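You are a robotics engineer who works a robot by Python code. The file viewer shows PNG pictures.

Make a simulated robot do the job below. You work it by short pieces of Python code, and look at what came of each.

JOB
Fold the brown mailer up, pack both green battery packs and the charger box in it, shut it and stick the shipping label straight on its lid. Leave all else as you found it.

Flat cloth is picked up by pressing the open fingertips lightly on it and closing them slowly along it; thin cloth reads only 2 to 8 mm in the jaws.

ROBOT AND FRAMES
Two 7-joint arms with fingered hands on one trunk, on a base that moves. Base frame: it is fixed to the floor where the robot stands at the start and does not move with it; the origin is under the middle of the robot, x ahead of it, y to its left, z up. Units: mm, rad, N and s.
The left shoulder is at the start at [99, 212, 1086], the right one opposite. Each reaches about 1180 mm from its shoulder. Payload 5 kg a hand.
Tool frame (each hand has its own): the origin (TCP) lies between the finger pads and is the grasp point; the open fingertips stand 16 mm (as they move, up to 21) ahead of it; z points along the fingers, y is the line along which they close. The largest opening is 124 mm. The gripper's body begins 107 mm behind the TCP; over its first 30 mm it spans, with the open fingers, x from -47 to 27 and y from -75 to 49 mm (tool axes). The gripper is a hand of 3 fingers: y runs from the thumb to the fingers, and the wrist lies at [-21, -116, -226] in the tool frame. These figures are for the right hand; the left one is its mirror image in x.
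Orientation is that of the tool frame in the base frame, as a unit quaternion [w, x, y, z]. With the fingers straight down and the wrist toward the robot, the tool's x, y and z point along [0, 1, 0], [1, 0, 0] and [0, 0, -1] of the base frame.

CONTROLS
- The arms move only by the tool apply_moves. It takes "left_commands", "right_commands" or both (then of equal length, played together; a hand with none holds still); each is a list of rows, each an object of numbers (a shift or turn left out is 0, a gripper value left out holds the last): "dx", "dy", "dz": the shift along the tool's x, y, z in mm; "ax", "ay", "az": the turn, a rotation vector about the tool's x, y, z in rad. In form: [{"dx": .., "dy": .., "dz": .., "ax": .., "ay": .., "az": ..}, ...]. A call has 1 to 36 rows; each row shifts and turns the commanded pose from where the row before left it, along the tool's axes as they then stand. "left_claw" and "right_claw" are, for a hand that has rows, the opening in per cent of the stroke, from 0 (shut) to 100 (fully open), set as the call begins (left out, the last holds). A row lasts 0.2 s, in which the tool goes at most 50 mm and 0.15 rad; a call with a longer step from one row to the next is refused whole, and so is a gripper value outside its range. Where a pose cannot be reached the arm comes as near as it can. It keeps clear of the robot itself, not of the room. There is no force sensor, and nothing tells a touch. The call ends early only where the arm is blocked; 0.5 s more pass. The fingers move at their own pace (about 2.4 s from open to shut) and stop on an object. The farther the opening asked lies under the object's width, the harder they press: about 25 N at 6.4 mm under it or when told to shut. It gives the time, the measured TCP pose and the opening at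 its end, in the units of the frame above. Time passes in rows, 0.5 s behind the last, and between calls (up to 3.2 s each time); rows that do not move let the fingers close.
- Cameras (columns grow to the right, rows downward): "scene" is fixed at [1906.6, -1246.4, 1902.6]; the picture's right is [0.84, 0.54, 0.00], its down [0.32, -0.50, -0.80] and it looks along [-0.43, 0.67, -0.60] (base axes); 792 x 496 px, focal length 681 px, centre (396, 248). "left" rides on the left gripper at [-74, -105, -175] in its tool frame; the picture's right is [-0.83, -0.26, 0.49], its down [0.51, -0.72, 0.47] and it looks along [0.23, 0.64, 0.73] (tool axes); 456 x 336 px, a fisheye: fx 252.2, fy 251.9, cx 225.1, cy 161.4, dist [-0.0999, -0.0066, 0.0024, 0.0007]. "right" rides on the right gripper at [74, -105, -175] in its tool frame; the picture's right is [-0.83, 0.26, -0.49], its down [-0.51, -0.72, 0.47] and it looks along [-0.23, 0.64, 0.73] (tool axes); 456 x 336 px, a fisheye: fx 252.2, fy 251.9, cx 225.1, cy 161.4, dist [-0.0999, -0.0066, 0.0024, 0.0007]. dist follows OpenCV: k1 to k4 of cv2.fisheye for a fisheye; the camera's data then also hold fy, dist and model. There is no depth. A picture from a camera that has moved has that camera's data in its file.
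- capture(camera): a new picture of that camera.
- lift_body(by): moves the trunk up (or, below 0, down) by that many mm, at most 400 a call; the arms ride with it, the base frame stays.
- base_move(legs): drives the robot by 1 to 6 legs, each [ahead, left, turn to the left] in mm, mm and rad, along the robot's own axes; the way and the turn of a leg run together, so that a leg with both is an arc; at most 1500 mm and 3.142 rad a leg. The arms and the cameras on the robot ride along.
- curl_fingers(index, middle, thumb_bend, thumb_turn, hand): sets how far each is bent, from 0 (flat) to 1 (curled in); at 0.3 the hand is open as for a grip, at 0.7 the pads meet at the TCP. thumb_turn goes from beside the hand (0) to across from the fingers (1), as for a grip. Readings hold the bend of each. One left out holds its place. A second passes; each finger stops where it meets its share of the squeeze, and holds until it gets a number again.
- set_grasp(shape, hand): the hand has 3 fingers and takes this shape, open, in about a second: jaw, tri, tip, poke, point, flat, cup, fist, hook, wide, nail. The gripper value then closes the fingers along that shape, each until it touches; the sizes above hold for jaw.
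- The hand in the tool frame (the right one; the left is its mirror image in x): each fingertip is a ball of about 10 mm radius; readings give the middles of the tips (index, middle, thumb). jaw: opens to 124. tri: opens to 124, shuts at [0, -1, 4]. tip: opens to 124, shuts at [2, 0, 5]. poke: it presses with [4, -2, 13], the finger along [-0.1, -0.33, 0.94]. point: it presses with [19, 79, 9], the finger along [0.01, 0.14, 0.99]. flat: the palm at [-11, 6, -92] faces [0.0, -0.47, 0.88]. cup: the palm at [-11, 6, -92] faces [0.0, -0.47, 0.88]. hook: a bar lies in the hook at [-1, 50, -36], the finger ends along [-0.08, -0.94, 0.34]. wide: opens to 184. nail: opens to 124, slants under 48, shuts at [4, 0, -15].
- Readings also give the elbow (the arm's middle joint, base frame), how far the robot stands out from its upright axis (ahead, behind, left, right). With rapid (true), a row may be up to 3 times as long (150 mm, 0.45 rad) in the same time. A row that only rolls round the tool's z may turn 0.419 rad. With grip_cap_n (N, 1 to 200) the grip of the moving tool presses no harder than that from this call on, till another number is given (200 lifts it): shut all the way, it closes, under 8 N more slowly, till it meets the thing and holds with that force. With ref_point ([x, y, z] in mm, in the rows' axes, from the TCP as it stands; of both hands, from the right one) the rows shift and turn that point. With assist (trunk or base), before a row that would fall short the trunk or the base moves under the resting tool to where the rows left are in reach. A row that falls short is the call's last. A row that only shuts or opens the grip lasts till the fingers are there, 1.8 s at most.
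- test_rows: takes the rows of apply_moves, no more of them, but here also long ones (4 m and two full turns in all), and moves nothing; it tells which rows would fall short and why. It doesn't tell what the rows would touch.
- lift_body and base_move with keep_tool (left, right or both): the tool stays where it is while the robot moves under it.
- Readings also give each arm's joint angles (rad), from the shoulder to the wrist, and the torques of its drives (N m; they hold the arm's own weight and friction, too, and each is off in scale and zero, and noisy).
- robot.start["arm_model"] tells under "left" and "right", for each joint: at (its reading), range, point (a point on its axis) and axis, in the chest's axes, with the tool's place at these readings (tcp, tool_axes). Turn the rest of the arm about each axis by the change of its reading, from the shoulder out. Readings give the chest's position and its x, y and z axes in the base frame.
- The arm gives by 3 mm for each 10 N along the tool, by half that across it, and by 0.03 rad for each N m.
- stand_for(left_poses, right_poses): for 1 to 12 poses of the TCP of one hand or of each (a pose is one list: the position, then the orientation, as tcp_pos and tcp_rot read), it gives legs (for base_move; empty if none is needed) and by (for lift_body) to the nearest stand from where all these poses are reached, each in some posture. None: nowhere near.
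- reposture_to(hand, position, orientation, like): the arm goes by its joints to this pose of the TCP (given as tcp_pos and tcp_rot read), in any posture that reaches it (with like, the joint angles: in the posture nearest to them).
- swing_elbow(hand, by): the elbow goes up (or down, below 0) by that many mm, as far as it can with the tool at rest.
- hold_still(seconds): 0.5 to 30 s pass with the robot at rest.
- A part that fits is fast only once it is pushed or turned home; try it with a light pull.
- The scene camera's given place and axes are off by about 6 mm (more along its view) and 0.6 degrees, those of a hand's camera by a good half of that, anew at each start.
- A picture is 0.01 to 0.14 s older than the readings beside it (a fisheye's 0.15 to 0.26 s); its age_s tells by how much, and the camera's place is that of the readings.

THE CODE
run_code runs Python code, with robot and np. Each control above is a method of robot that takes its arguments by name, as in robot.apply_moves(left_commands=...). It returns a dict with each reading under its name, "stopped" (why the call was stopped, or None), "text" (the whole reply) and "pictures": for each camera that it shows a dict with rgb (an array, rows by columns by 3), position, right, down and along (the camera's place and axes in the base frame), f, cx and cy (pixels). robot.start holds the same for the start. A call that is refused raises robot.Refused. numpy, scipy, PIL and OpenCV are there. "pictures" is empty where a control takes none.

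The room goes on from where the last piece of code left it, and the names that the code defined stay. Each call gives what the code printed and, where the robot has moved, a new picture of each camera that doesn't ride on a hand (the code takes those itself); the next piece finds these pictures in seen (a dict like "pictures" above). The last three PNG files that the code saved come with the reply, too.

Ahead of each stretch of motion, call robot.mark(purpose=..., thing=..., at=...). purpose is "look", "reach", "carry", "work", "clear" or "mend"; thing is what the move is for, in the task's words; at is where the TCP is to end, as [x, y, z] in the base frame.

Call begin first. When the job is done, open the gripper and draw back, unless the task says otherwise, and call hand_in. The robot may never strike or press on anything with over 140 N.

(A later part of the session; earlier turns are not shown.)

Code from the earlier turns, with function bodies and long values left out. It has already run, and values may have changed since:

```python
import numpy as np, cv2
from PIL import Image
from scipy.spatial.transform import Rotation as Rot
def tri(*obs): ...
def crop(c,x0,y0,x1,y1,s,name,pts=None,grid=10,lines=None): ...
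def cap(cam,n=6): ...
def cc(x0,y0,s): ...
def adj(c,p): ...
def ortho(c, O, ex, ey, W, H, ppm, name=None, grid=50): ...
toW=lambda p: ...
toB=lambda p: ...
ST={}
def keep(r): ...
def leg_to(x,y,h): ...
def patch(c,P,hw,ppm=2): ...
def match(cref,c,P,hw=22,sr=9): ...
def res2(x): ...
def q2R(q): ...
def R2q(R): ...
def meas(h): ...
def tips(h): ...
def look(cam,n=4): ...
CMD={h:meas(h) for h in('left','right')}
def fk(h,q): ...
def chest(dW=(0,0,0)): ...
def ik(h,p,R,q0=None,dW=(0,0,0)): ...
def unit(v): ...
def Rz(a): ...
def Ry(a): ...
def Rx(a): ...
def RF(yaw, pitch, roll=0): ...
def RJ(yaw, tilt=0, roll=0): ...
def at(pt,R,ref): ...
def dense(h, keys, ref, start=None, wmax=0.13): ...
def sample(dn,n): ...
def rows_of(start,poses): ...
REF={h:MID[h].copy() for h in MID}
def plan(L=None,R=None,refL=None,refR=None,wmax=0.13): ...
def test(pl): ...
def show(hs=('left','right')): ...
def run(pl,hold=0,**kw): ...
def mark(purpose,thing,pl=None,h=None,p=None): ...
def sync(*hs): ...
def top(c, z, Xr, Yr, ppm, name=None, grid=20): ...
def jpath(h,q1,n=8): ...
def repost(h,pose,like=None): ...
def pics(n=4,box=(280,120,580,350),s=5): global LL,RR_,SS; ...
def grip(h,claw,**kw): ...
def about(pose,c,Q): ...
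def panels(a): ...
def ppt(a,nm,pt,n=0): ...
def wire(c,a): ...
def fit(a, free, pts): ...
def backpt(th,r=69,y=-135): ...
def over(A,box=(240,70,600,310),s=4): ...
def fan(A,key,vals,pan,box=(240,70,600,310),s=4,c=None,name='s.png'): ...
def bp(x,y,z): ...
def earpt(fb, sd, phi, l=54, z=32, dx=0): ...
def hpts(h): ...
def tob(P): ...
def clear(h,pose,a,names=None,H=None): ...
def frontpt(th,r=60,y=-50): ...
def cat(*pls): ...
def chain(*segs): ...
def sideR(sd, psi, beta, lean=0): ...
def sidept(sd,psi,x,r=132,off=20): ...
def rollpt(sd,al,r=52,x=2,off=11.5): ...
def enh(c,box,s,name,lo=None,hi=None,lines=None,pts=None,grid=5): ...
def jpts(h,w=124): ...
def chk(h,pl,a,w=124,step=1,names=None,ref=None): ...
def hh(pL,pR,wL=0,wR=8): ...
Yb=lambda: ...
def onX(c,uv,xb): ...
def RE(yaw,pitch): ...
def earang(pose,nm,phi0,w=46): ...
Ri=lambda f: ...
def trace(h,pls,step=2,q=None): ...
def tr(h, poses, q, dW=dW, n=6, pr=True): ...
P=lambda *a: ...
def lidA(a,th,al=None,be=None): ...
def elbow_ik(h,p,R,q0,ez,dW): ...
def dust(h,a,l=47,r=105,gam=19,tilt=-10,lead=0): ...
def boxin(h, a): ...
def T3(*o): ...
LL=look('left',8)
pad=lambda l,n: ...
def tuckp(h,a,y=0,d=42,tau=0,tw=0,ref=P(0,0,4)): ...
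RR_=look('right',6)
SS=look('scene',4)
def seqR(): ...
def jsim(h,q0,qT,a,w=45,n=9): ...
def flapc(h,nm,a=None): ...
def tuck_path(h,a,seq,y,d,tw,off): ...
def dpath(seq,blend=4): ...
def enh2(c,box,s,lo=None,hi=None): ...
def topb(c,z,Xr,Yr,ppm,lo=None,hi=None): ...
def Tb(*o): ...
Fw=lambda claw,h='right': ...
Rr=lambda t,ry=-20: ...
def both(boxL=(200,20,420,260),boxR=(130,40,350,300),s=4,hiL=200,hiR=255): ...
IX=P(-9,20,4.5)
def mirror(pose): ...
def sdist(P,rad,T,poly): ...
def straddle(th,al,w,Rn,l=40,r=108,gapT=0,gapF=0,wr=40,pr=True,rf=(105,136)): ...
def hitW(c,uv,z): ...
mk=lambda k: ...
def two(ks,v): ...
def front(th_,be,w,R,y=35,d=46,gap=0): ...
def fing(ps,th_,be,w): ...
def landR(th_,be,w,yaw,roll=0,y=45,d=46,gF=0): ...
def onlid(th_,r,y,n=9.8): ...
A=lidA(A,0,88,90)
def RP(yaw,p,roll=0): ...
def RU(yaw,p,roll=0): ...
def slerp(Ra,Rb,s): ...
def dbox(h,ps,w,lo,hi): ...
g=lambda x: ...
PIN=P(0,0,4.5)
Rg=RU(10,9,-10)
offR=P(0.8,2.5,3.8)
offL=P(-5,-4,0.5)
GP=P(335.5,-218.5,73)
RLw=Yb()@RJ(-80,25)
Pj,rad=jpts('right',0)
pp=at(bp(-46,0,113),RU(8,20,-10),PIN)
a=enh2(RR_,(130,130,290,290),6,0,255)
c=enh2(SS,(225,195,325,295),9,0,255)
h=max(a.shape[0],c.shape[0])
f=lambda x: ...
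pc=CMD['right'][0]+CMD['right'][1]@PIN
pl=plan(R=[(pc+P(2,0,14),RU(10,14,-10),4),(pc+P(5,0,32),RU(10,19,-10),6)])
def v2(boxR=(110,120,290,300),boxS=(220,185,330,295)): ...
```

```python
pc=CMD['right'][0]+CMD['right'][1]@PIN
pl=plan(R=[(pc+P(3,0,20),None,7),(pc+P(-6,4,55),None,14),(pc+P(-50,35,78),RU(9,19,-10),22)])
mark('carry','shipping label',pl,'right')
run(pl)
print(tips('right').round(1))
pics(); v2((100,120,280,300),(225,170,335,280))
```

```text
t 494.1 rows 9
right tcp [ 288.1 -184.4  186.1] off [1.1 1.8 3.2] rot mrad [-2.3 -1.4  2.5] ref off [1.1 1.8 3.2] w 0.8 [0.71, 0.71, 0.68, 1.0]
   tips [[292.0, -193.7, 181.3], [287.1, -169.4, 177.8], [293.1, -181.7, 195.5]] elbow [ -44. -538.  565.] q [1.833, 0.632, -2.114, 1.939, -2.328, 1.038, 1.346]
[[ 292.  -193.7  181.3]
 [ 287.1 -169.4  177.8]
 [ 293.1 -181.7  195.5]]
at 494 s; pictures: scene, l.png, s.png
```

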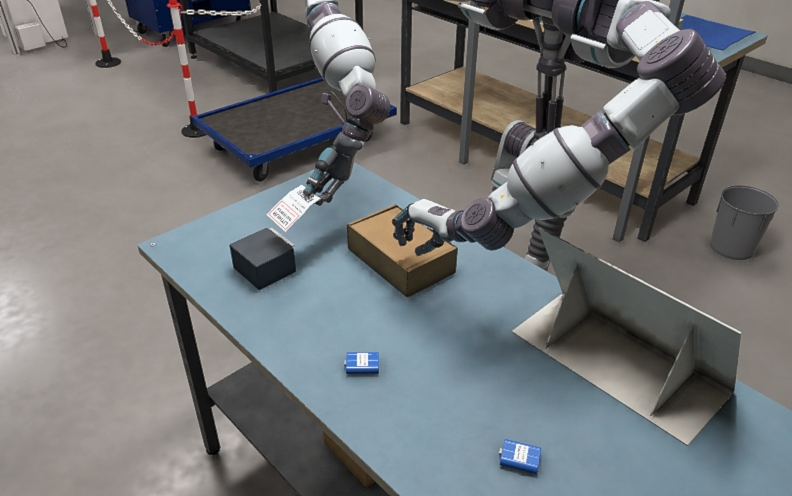

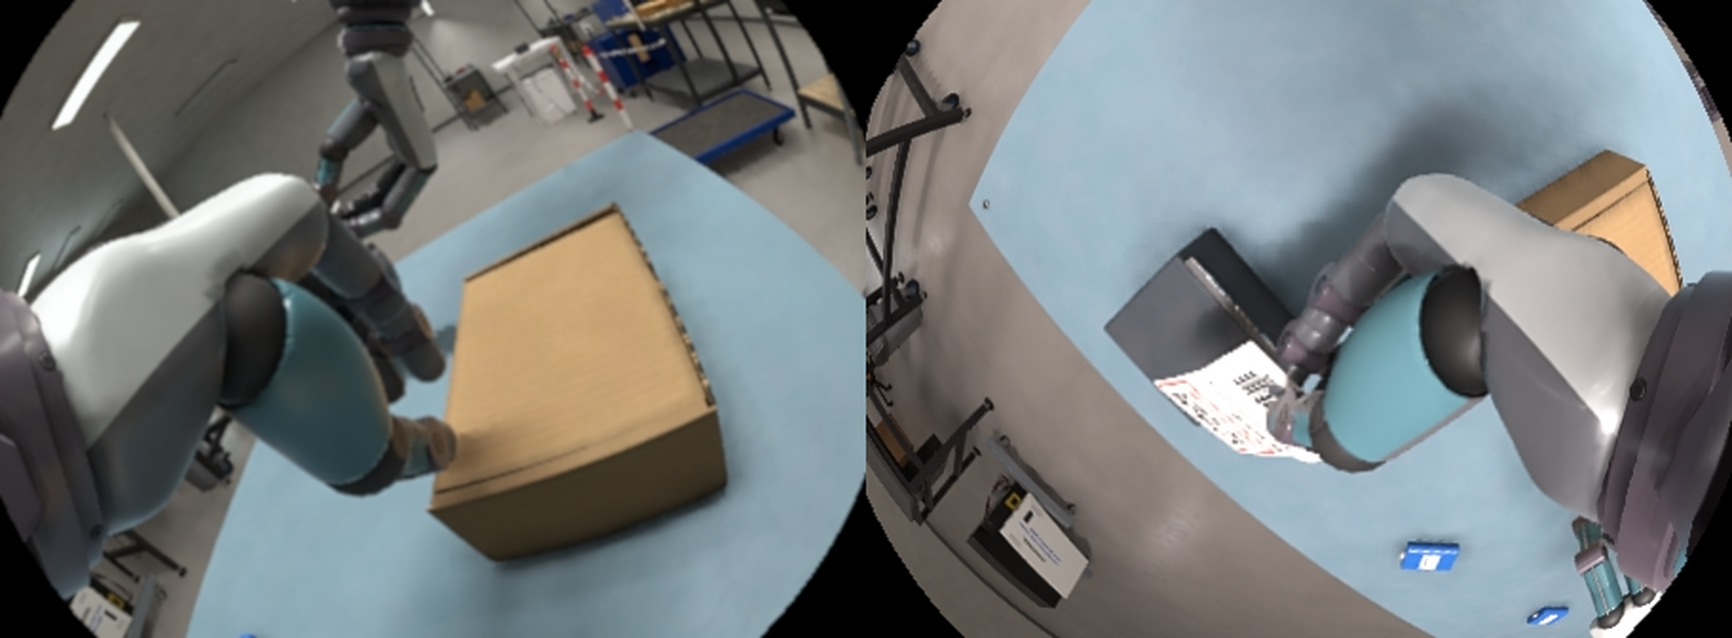

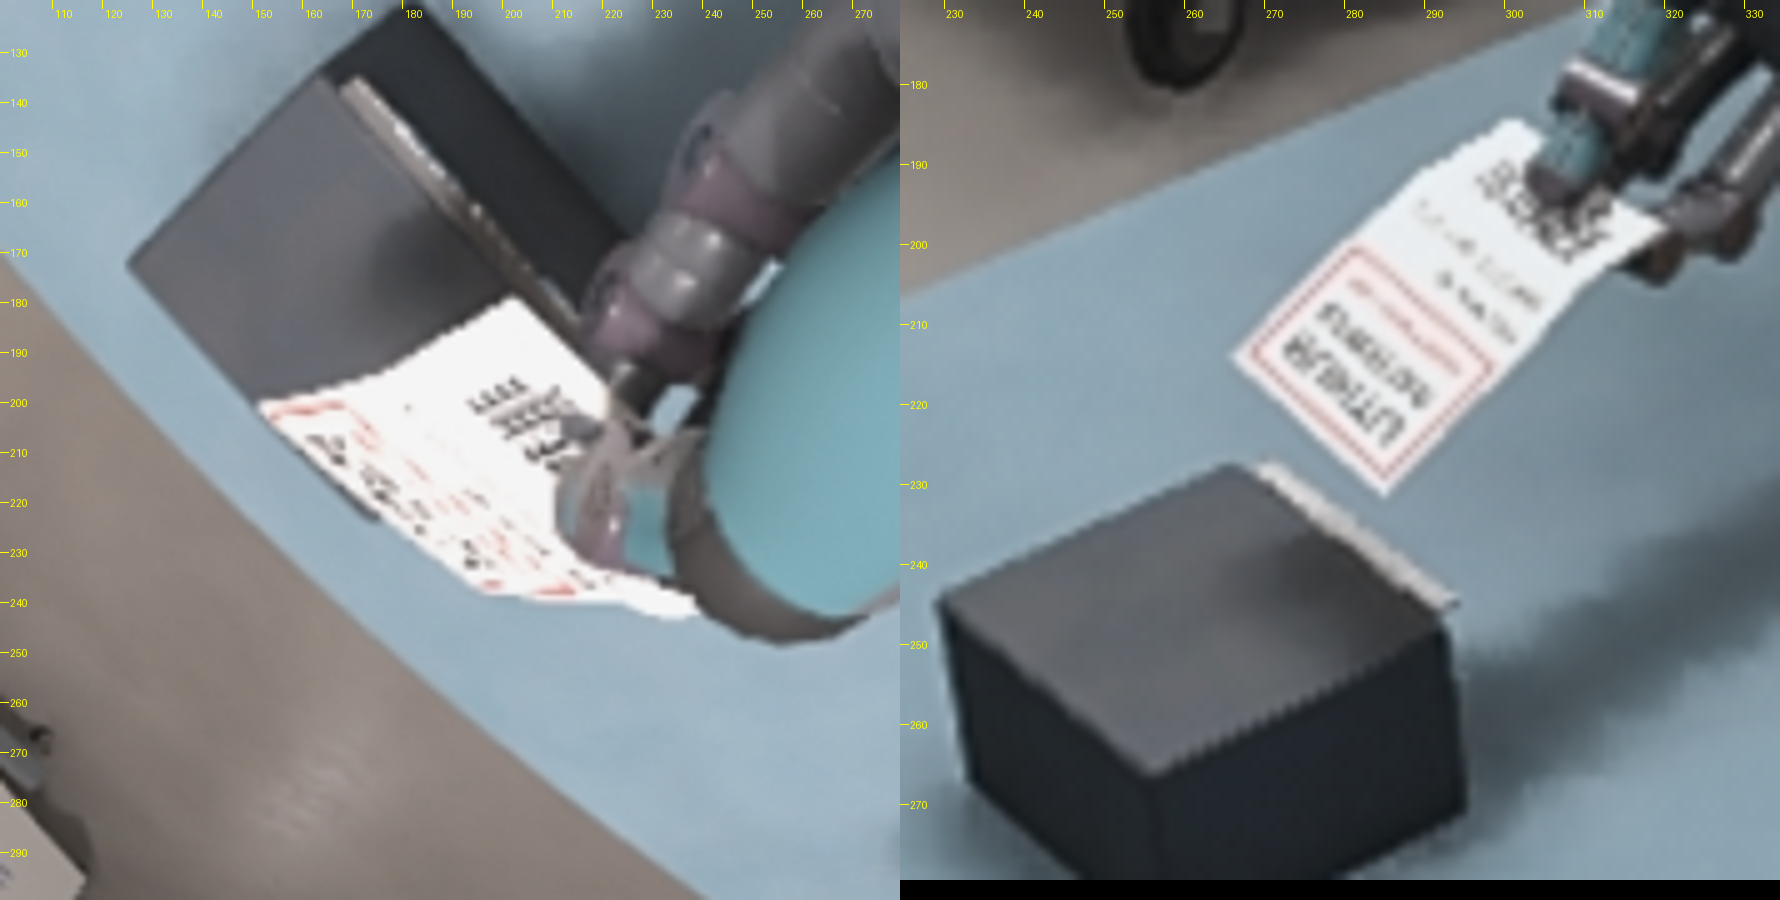

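```python
c={}
for nm,o in dict(FR=((RR_,202.3,178.5),(SS,301.5,184)),BR=((RR_,150.5,200),(SS,265.7,214)),BL=((RR_,195.5,238.5),(SS,285,231.5)),KR=((RR_,176,193.5),(SS,290,190.7)),KL=((RR_,222,240),(SS,309,206.5))).items():
    c[nm],e=T3(*o); print(nm,c[nm],e)
p,R=meas('right'); pin=p+R@PIN; print('pin',pin)
e=c['BL']-c['BR']; print('far edge yaw',np.degrees(np.arctan2(-e[0],e[1])).round(1),'roll',np.degrees(np.arcsin(e[2]/np.linalg.norm(e))).round(1),np.linalg.norm(e).round(1))
e=c['BR']-c['FR']; print('side yaw',np.degrees(np.arctan2(e[1],e[0])).round(1),'slope',np.degrees(np.arcsin(e[2]/np.linalg.norm(e))).round(1),np.linalg.norm(e).round(1))
a=enh2(LL,(210,95,395,305),5,0,230); b=enh2(SS,(335,195,470,305),7,0,200)
h=max(a.shape[0],b.shape[0]); f=lambda x:np.pad(x,((0,h-x.shape[0]),(0,0),(0,0)))
Image.fromarray(np.hstack([f(a),f(b)])).save('z.png')
```

```text
FR [ 278.8 -221.7  191. ] [0.7, 0.7]
BR [ 383.3 -229.5  147.9] [0.8, 0.8]
BL [ 386.1 -152.2  138.6] [2.0, 2.0]
KR [ 313.2 -223.7  186.1] [1.6, 1.6]
KL [ 318.2 -152.5  178.1] [6.6, 6.6]
pin [ 292.3 -183.7  184.6]
far edge yaw -2.1 roll -6.9 77.9
side yaw -4.3 slope -22.4 113.3
at 494 s; pictures: z.png
```

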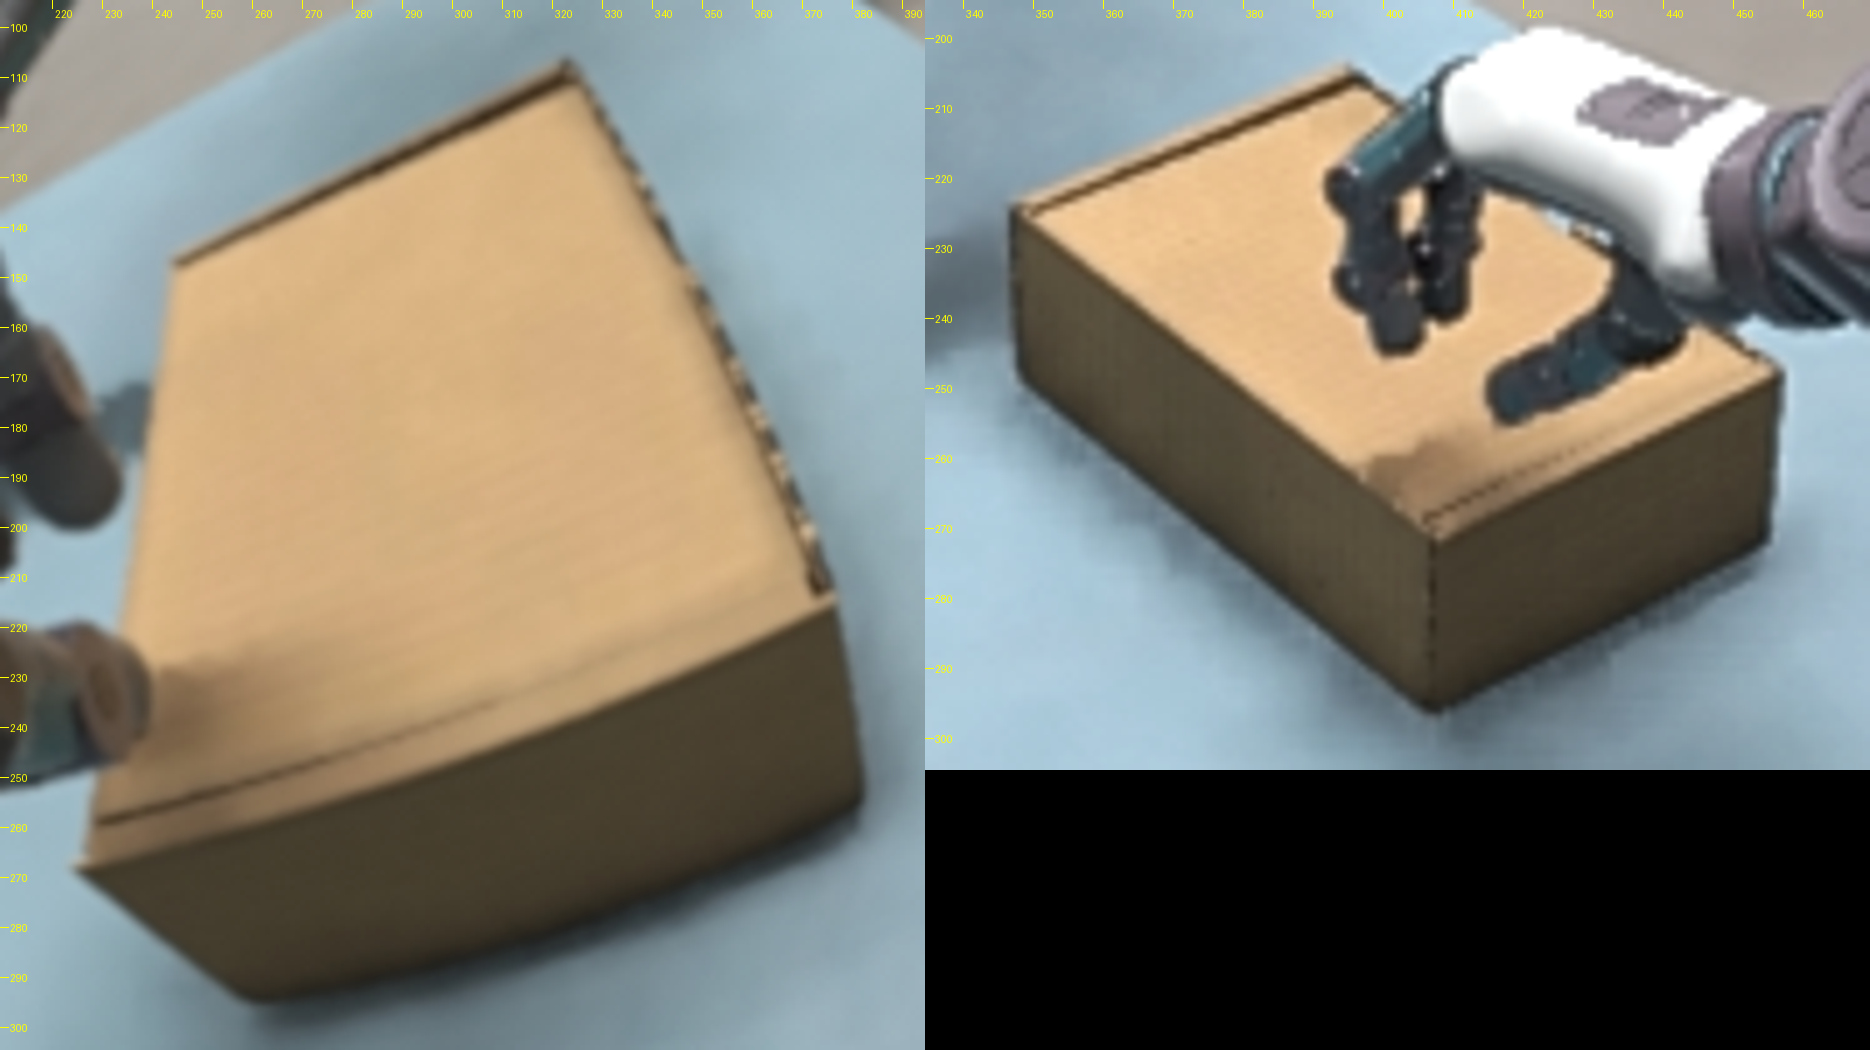

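```python
pts=[(LL,(223.5,268),'OL',(77,-77)),(LL,(376.5,215.5),'OL',(77,77)),(LL,(323,106),'OR',(77,-77)),(LL,(244,146),'OR',(77,77)),(LL,(260,295),'base',(76.5,120)),(LL,(382.5,254),'base',(-76.5,120)),
(SS,(407.3,271.5),'OL',(77,-77)),(SS,(457.3,247.8),'OL',(77,77)),(SS,(346.7,224),'OR',(77,77)),(SS,(395,203.5),'OR',(77,-77)),(SS,(407,296.5),'base',(76.5,120)),(SS,(455.3,272),'base',(-76.5,120)),(SS,(347.7,249),'base',(76.5,-120))]
A.update(fit(A,['x','y','yaw'],pts)); A=lidA(A,-1,88,90)
fit(A,['x','y','yaw'],pts[:6]); fit(A,['x','y','yaw'],pts[6:])
p,R=meas('right')
hT=R.T@((c['BL']-c['BR'])/np.linalg.norm(c['BL']-c['BR'])); sT=R.T@(c['BR']-c['FR']); print('perp',hT@sT/np.linalg.norm(sT))
EM=R.T@((c['BL']+c['BR'])/2-p)     # far edge's middle in the tool frame
def labR(dp=0):
    h=R@hT; t=Yb()[:,1]; ax=np.cross(h,t); Q=Rot.from_rotvec(ax/np.linalg.norm(ax)*np.arcsin(np.linalg.norm(ax))).as_matrix()
    return Rot.from_rotvec(t*np.radians(dp)).as_matrix()@Q@R
for dp in (0,-5):
    Rl=labR(dp); ps=at(bp(56,0,78),Rl,EM); Pj,rad=jpts('right',0); Q=tob(ps[0]+Pj@Rl.T)
    print(dp,(Yb().T@Rl).round(2).tolist(),'pin',tob(ps[0]+Rl@PIN).round(),clear('right',ps,A,['lid','F'],(Pj,rad)),hh(meas('left'),ps,20,0))
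    tr('right',[meas('right'),ps],np.array(ST['right_joint angles']),(0,0,0))
```

```text
{'x': 141.8, 'y': -17.9, 'yaw': -5.6} px 2.1
{'x': 142.5, 'y': -18.6, 'yaw': -5.6} px 1.6
{'x': 139.4, 'y': -17.4, 'yaw': -5.3} px 0.8
perp 0.01025083662059259
0 [[0.25, -0.28, 0.93], [-0.97, -0.12, 0.22], [0.05, -0.95, -0.3]] pin [-37.  -1. 119.] {'F': (13, 5), 'lid': (15, 5)} (95, 0, 4)
[101. -16. 121.] [ 1.6  0.3 -2.   2.2 -2.6  1.4  1.9] 0.0 el [  13. -412.  465.] wr [-82. -13. 297.]
-5 [[0.24, -0.19, 0.95], [-0.97, -0.12, 0.22], [0.07, -0.97, -0.21]] pin [-40.  -1. 111.] {'F': (1, 5), 'lid': (4, 5)} (99, 0, 8)
[ 98. -16. 112.] [ 1.6  0.3 -2.1  2.2 -2.7  1.5  1.9] 0.0 el [  12. -404.  443.] wr [-100.  -11.  272.]
at 494 s; pictures: none, as the robot has not moved
```

```python
A.update(x=141.5,y=-18.2,yaw=-5.5)
Rl=labR(0); REF['right']=EM; offR=P(1,1.8,3)
pl=plan(R=[(bp(115,-60,128)-offR,Rl,32),(bp(64,-6,108)-offR,Rl,22),(bp(58,0,93)-offR,Rl,9)])
print([hh(meas('left'),b,20,0)[0] for b in pl['right']]); chk('right',pl,A,0,2,names=['lid','F','OR','B']); test(pl)
mark('carry','shipping label',pl,'right')
run(pl)
p,R=meas('right'); print(tob(p+R@EM).round(1),tob(p+R@PIN).round(1))
pics()
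a=enh2(LL,(200,60,400,280),4,0,255); b=enh2(RR_,(90,100,290,320),4,0,255); Image.fromarray(np.hstack([a,b])).save('l.png'); crop(SS,335,170,470,305,8,'s.png')
```

```text
[191, 177, 156, 136, 119, 107, 99, 94, 91, 92, 93]
[ 230. -136.  139.] [('OR', 67, 6), ('B', 69, 6), ('lid', 72, 6)] low 140
[ 175. -105.  134.] [('OR', 58, 6), ('lid', 59, 6), ('B', 74, 5)] low 135
[124. -70. 127.] [('lid', 52, 6), ('OR', 55, 2), ('F', 61, 6)] low 127
[ 90. -38. 119.] [('F', 42, 6), ('lid', 44, 6), ('OR', 64, 2)] low 119
[ 63.  -8. 105.] [('F', 31, 2), ('lid', 36, 2), ('OR', 82, 2)] low 105
[57. -2. 90.] [('F', 21, 2), ('lid', 26, 2), ('OR', 83, 2)] low 90
11 rows: every row is in reach
right fingertips at the last pose, as now bent (base frame): [[1200.0, -49.0, 978.0], [1225.0, -52.0, 978.0], [1209.0, -53.0, 995.0]]
t 496.7 rows 11
right tcp [103.7 -16.3 134.6] off [2.1 2.1 2. ] rot mrad [ 1.3 -2.9 -1.3] ref off [2.2 2.  2.3] w 0.0 [0.71, 0.71, 0.69, 1.0]
   tips [[106.5, -24.4, 128.5], [104.4, -1.6, 129.1], [110.2, -15.8, 144.5]] elbow [  15. -413.  482.] q [1.632, 0.346, -2.051, 2.175, -2.541, 1.407, 1.89]
[59.2  0.3 92.3] [-33.6  -0.8 133.3]
at 497 s; pictures: scene, l.png, s.png
```

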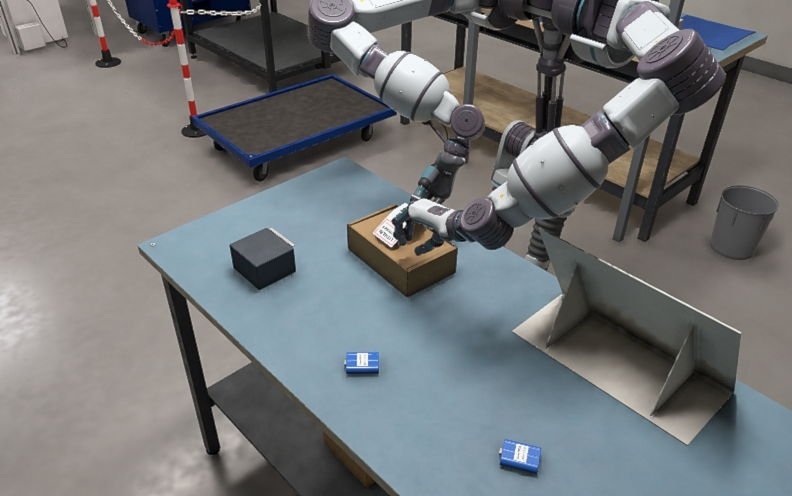

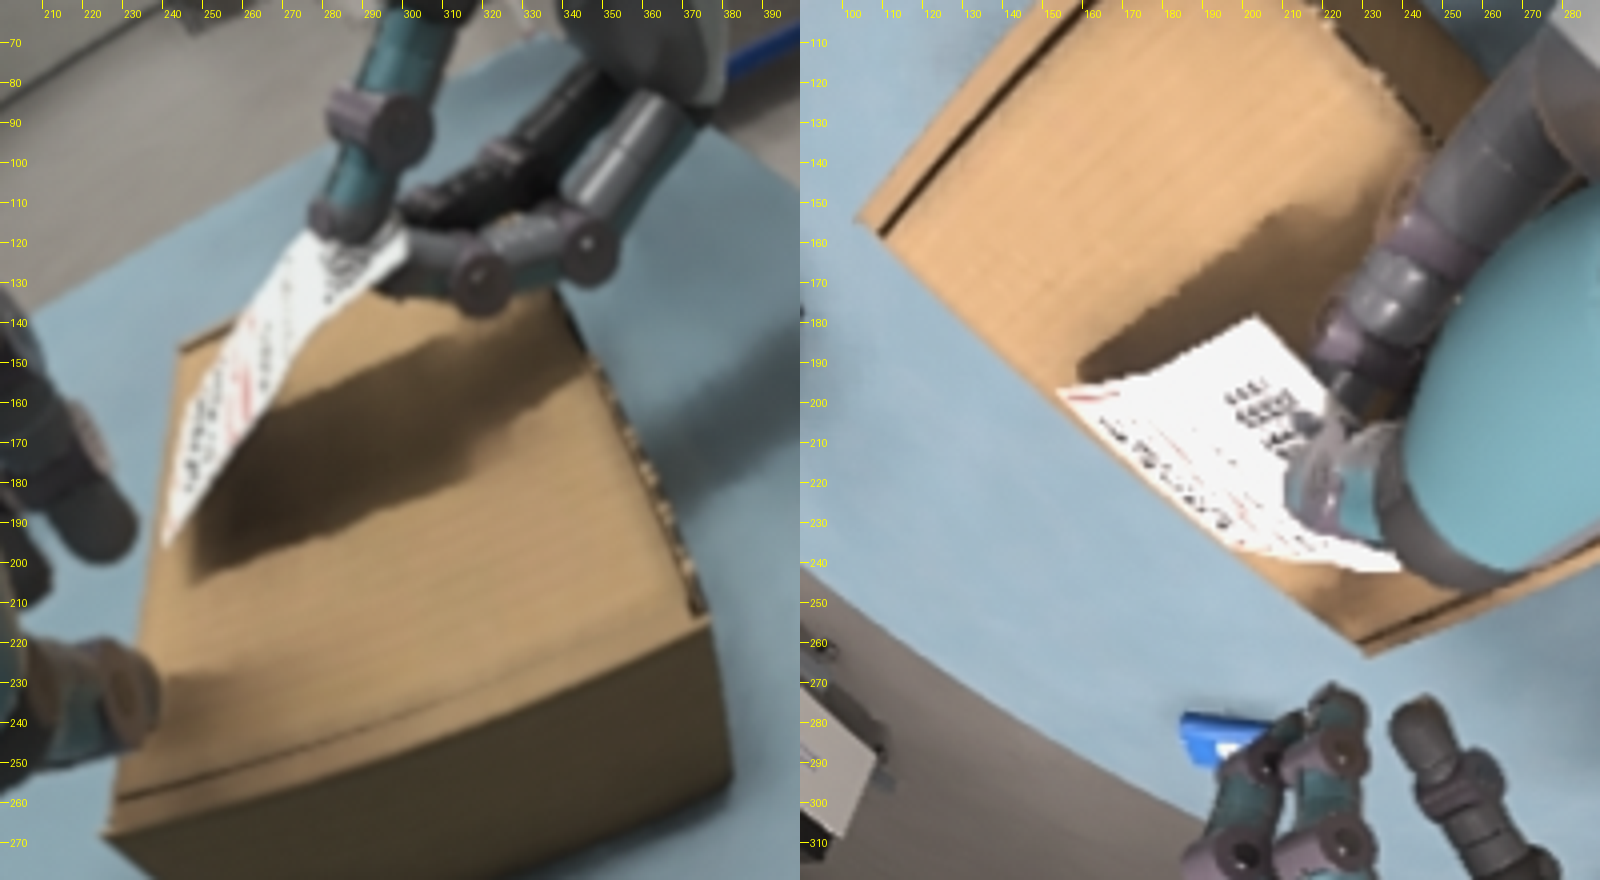

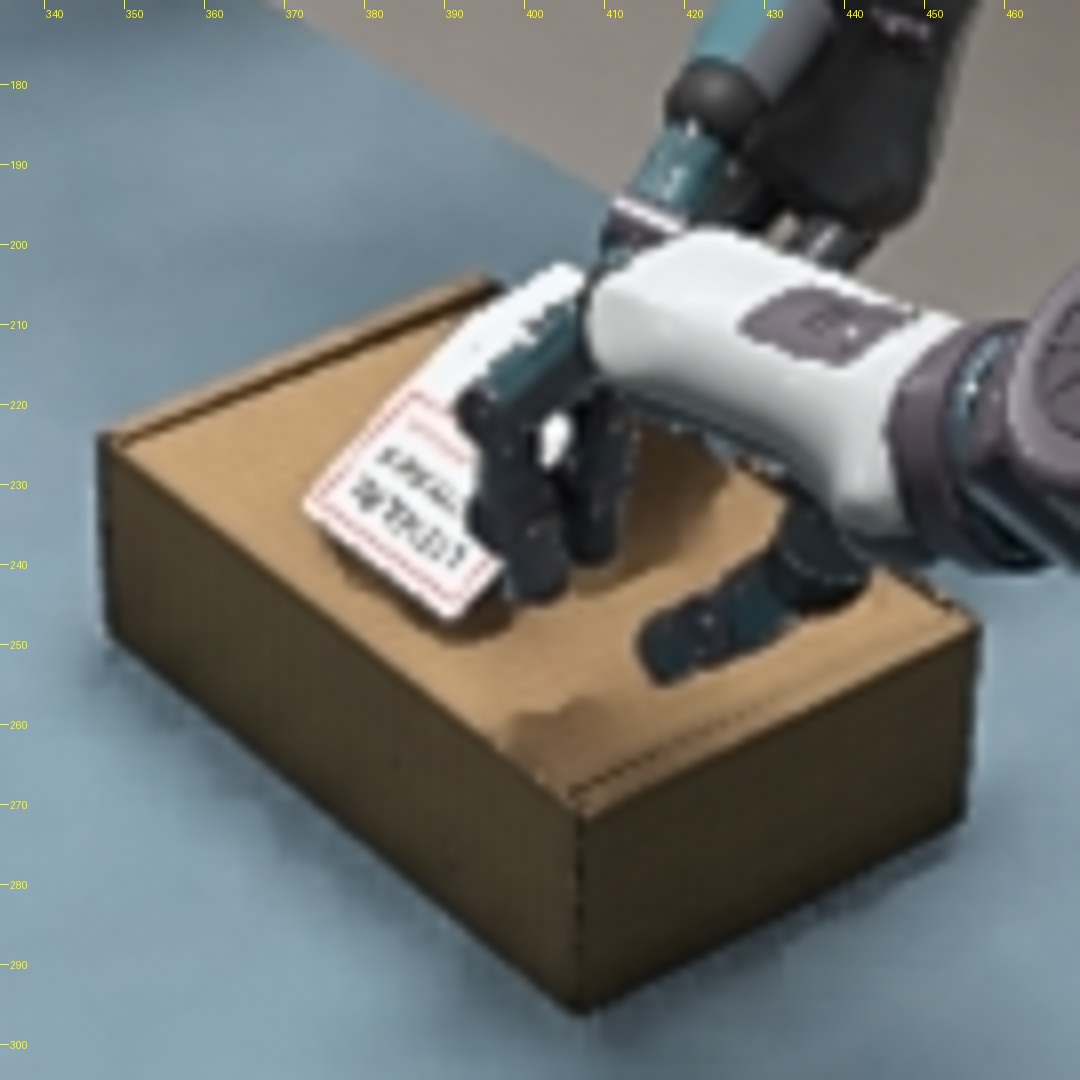

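```python
c={}
for nm,o in dict(FR=((RR_,203.3,178.2),(SS,405,202.3)),BR=((RR_,153,196.7),(SS,372,232.7)),BL=((RR_,197,236.3),(SS,390.7,247.3),(LL,240,197)),FL=((LL,301.5,122),(RR_,247,232))).items():
    if nm=='FL': continue
    c[nm],e=Tb(*o); print(nm,c[nm],e)
print('BL two',Tb((RR_,197,236.3),(SS,390.7,247.3)),Tb((SS,390.7,247.3),(LL,240,197)))
print('box BL',Tb((RR_,230.5,264),(SS,407.3,271.7),(LL,224,268)),'box BR',Tb((RR_,103,154.5),(SS,346.5,224),(LL,243.5,146)))
e=c['BL']-c['BR']; print('far edge yaw',np.degrees(np.arctan2(-e[0],e[1])).round(1),'roll',np.degrees(np.arcsin(e[2]/np.linalg.norm(e))).round(1),np.linalg.norm(e).round(1))
e=c['BR']-c['FR']; print('side yaw',np.degrees(np.arctan2(e[1],e[0])).round(1),'slope',np.degrees(np.arcsin(e[2]/np.linalg.norm(e))).round(1),np.linalg.norm(e).round(1))
```

```text
FR [-47.5 -40.4 134.4] [0.1, 0.1]
BR [ 56.  -39.6  87.3] [0.1, 0.1]
BL [58.4 37.2 91. ] [1.7, 1.7, 3.0]
BL two (array([57.9, 37.6, 89.2]), [0.0, 0.0]) (array([59.2, 38.3, 92.7]), [2.1, 2.1])
box BL (array([ 76.5, 121.9,  77.8]), [1.4, 1.0, 1.8]) box BR (array([  76.4, -120. ,   77.4]), [1.5, 0.2, 1.6])
far edge yaw -1.8 roll 2.8 76.9
side yaw 0.4 slope -24.5 113.7
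at 497 s; pictures: none, as the robot has not moved
```

```python
p,R=meas('right'); REF['right']=PIN; pc=CMD['right'][0]+CMD['right'][1]@PIN; offR=p+R@PIN-pc; print(offR)
Rl2=Yb()@Rz(0.9)@Rx(-1.5)@Yb().T@CMD['right'][1]
RLp=Yb()@RJ(-86,3); pcl=CMD['left'][0]+CMD['left'][1]@IX; offL=tips('left')[0]-pcl; print(offL)
pl=plan(R=[(bp(-33.5,0,123)-offR,Rl2,3),(bp(-34,0,115.5)-offR,Rl2,2.5)],L=[(bp(36,20,128)-offL,Yb()@RJ(-84,10),16),(bp(28,-18,108)-offL,RLp,12)])
print([hh(a,b,20,0)[0] for a,b in zip(pl['left'],pl['right'])], hh(at(bp(28,-18,87),RLp,IX),pl['right'][-1],20,0)); test(pl)
Pj,rad=jpts('left',20); ps=at(bp(28,-18,87),RLp,IX); print(tob(ps[0]+Pj[[0,4,8]]@RLp.T).round(1))
mark('carry','shipping label',pl,'right')
run(pl)
p,R=meas('right'); print(tob(p+R@PIN).round(1),tob(tips('left')).round(1))
pics()
a=enh2(LL,(200,60,400,280),4,0,255); b=enh2(RR_,(90,100,290,320),4,0,255); Image.fromarray(np.hstack([a,b])).save('l.png'); crop(SS,335,170,470,305,8,'s.png')
```

```text
[2.1 2.1 2.1]
[-3.3 -3.6  0.7]
[88, 78, 68, 60, 55, 52, 50, 47] (46, 1, 0)
8 rows: every row is in reach
left fingertips at the last pose, as now bent (base frame): [[1172.0, -106.0, 957.0], [1166.0, -129.0, 958.0], [1208.0, -124.0, 956.0]]
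right fingertips at the last pose, as now bent (base frame): [[1201.0, -49.0, 961.0], [1224.0, -51.0, 961.0], [1210.0, -54.0, 976.0]]
[[ 28.  -18.   87. ]
 [ 52.9 -16.3  87. ]
 [ 34.2  22.6  87.4]]
t 498.8 rows 8
left tcp [174.6 -20.1 110.4] off [-6.  -4.8 -0.3] rot mrad [-2.9 -3.2 -0.2] ref off [-6.  -4.8 -0.3] w 18.5 [0.63, 0.64, 0.64, 1.0]
   tips [[166.1, -39.1, 106.5], [190.0, -39.9, 106.1], [174.9, 1.8, 104.8]] elbow [-12. 358. 629.] q [2.0, 0.508, -2.484, 1.696, -0.22, 0.426, 1.58]
right tcp [102.2 -17.7 116.2] off [ 0.9 -0.1  1.4] rot mrad [1.6 0.3 2.2] ref off [ 0.9 -0.1  1.4] w 0.2 [0.71, 0.71, 0.69, 1.0]
   tips [[106.1, -26.1, 108.9], [102.6, -3.2, 110.3], [108.7, -16.9, 126.0]] elbow [  16. -408.  474.] q [1.614, 0.335, -2.075, 2.154, -2.557, 1.398, 1.871]
[-35.   -2.3 114.8] [[ 26.5 -18.5 106.5]
 [ 50.3 -16.9 106.1]
 [ 31.3  23.2 104.8]]
at 499 s; pictures: scene, l.png, s.png
```

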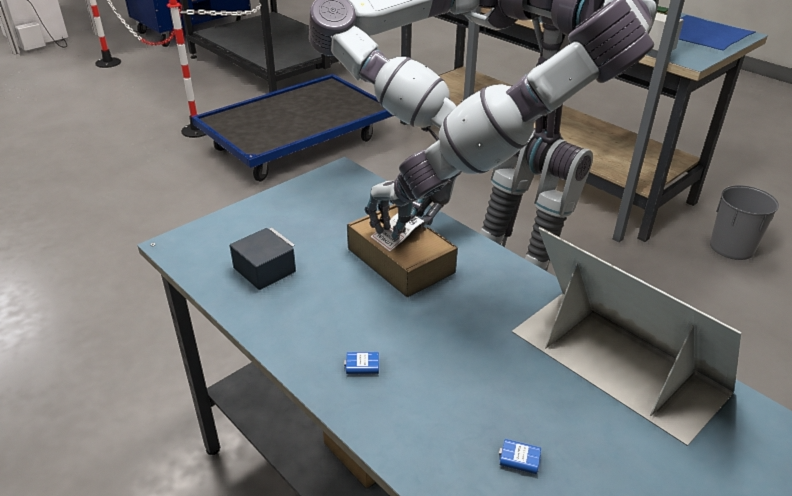

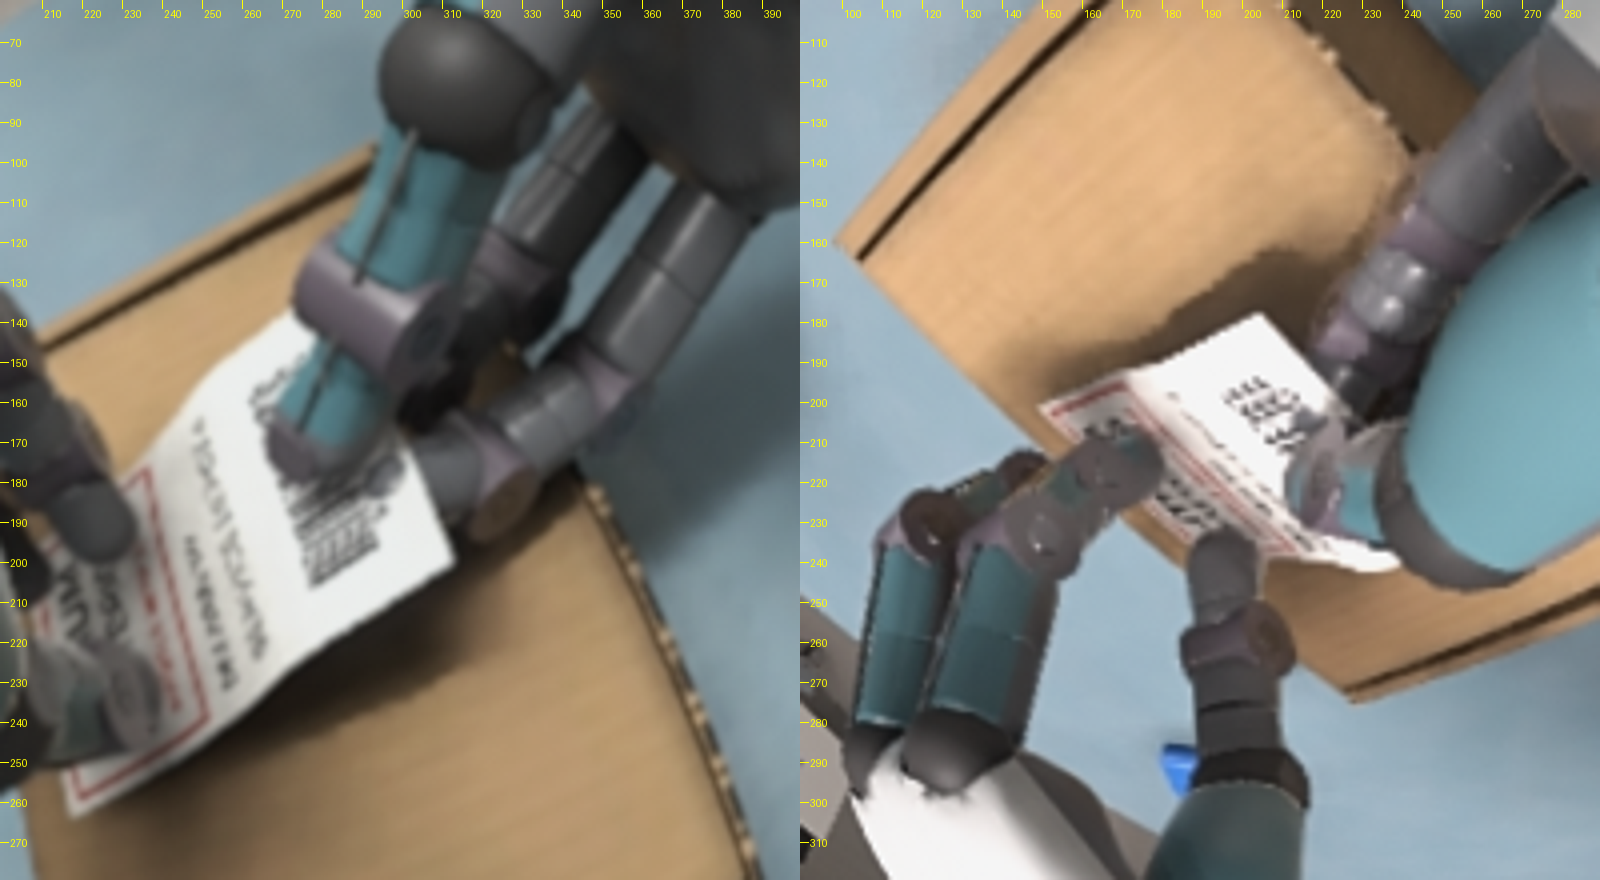

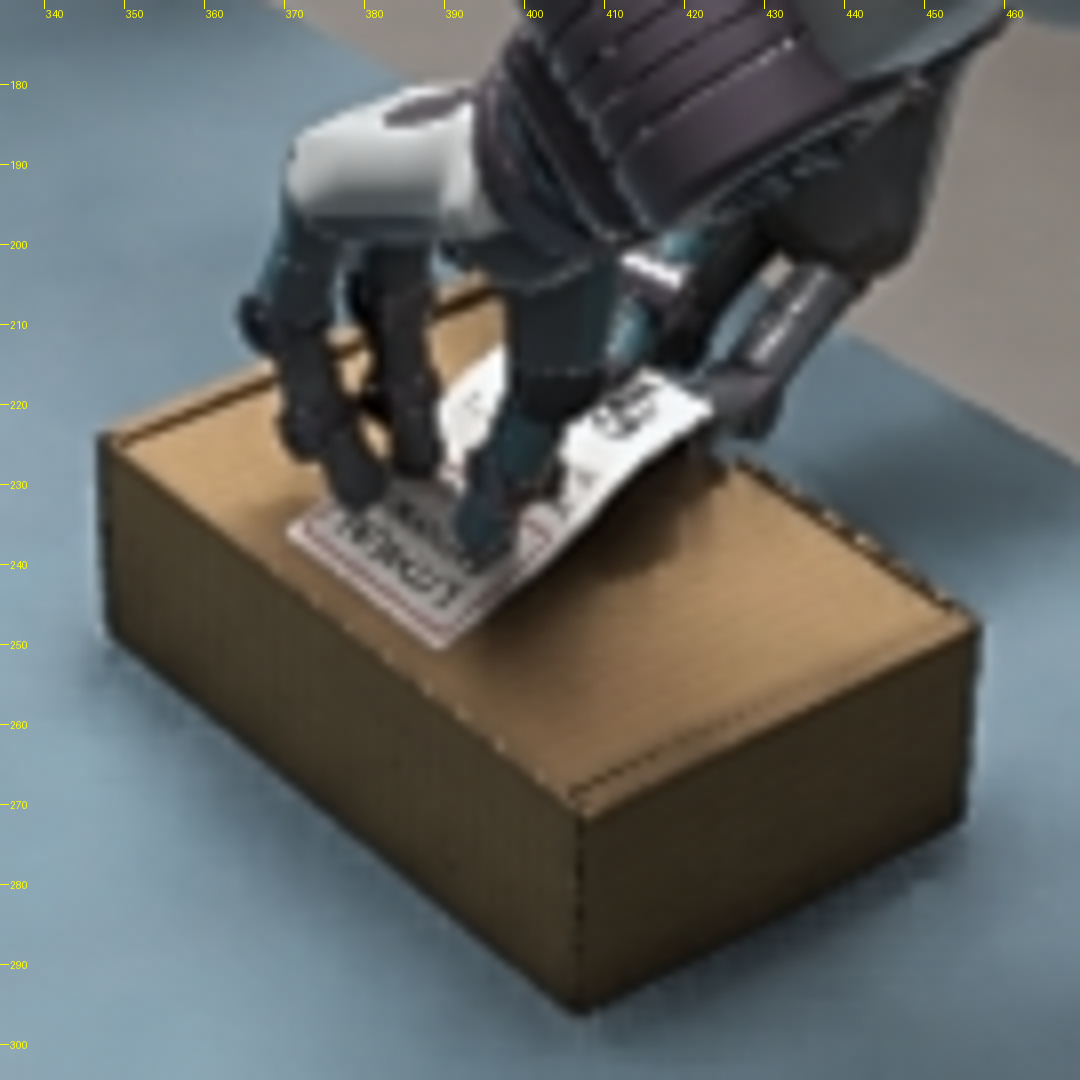

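```python
c={}
for nm,o in dict(BR=((RR_,148.7,200.5),(SS,370,235.7)),BL=((SS,389.3,250.7),(LL,217.5,264.5)),FL=((SS,423.7,221),(LL,313.5,200.5))).items():
    c[nm],e=Tb(*o); print(nm,c[nm],e)
print('on lid plane',hitW(SS,(370,235.7),78),hitW(SS,(389.3,250.7),78),hitW(SS,(346.5,224),78),hitW(SS,(407.3,271.7),78))
e=c['BL']-c['BR']; print('far edge yaw',np.degrees(np.arctan2(-e[0],e[1])).round(1))
e=c['BL']-c['FL']; print('side yaw',np.degrees(np.arctan2(e[1],e[0])).round(1))
```

```text
BR [ 59.8 -41.5  78.3] [0.8, 0.8]
BL [59.8 34.8 78.1] [0.2, 0.2]
FL [-46.   33.9 119.3] [0.1, 0.1]
on lid plane [ 59.8 -42.8] [59.7 34.5] [  76.7 -119.2] [ 75.9 122.8]
far edge yaw -0.0
side yaw 0.5
at 499 s; pictures: none, as the robot has not moved
```

```python
pcl=CMD['left'][0]+CMD['left'][1]@IX; offL=tips('left')[0]-pcl; pc=CMD['right'][0]+CMD['right'][1]@PIN
pl=plan(L=[(bp(27,-22,92)-offL,Yb()@RJ(-86,1.5),7),(bp(27,-22,82)-offL,None,3.5)],R=[(pc+Yb()@P(2,0,-1.5),None,3)])
mark('work','shipping label',pl,'left')
run(pl,hold=2)
p,R=meas('right'); print(tob(p+R@PIN).round(1),tob(tips('left')).round(1))
pics()
a=enh2(LL,(200,60,400,280),4,0,255); b=enh2(RR_,(90,100,290,320),4,0,255); Image.fromarray(np.hstack([a,b])).save('l.png'); crop(SS,335,170,470,305,8,'s.png')
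```

```text
t 500.8 rows 8
left tcp [175.7 -23.1  96.4] off [-5.  -4.1  9.7] rot mrad [14.6  0.9 -0.3] ref off [-5.  -4.1  9.4] w 22.7 [0.64, 0.64, 0.63, 1.0]
   tips [[167.5, -42.6, 92.4], [191.5, -42.6, 92.9], [175.7, -3.1, 93.0]] elbow [ -3. 353. 613.] q [1.957, 0.499, -2.443, 1.67, -0.38, 0.431, 1.726]
right tcp [100.3 -16.8 114.7] off [-3.   1.1  1.4] rot mrad [ 1.2  0.1 -0.6] ref off [-3.   1.1  1.4] w 0.0 [0.71, 0.71, 0.69, 1.0]
   tips [[104.3, -24.7, 107.0], [100.1, -0.6, 107.9], [106.8, -15.9, 124.5]] elbow [  19. -405.  472.] q [1.609, 0.332, -2.075, 2.147, -2.557, 1.395, 1.871]
[-37.   -1.5 113.3] [[ 28.2 -21.8  92.4]
 [ 52.1 -19.5  92.9]
 [ 32.5  18.3  93. ]]
at 501 s; pictures: scene, l.png, s.png
```

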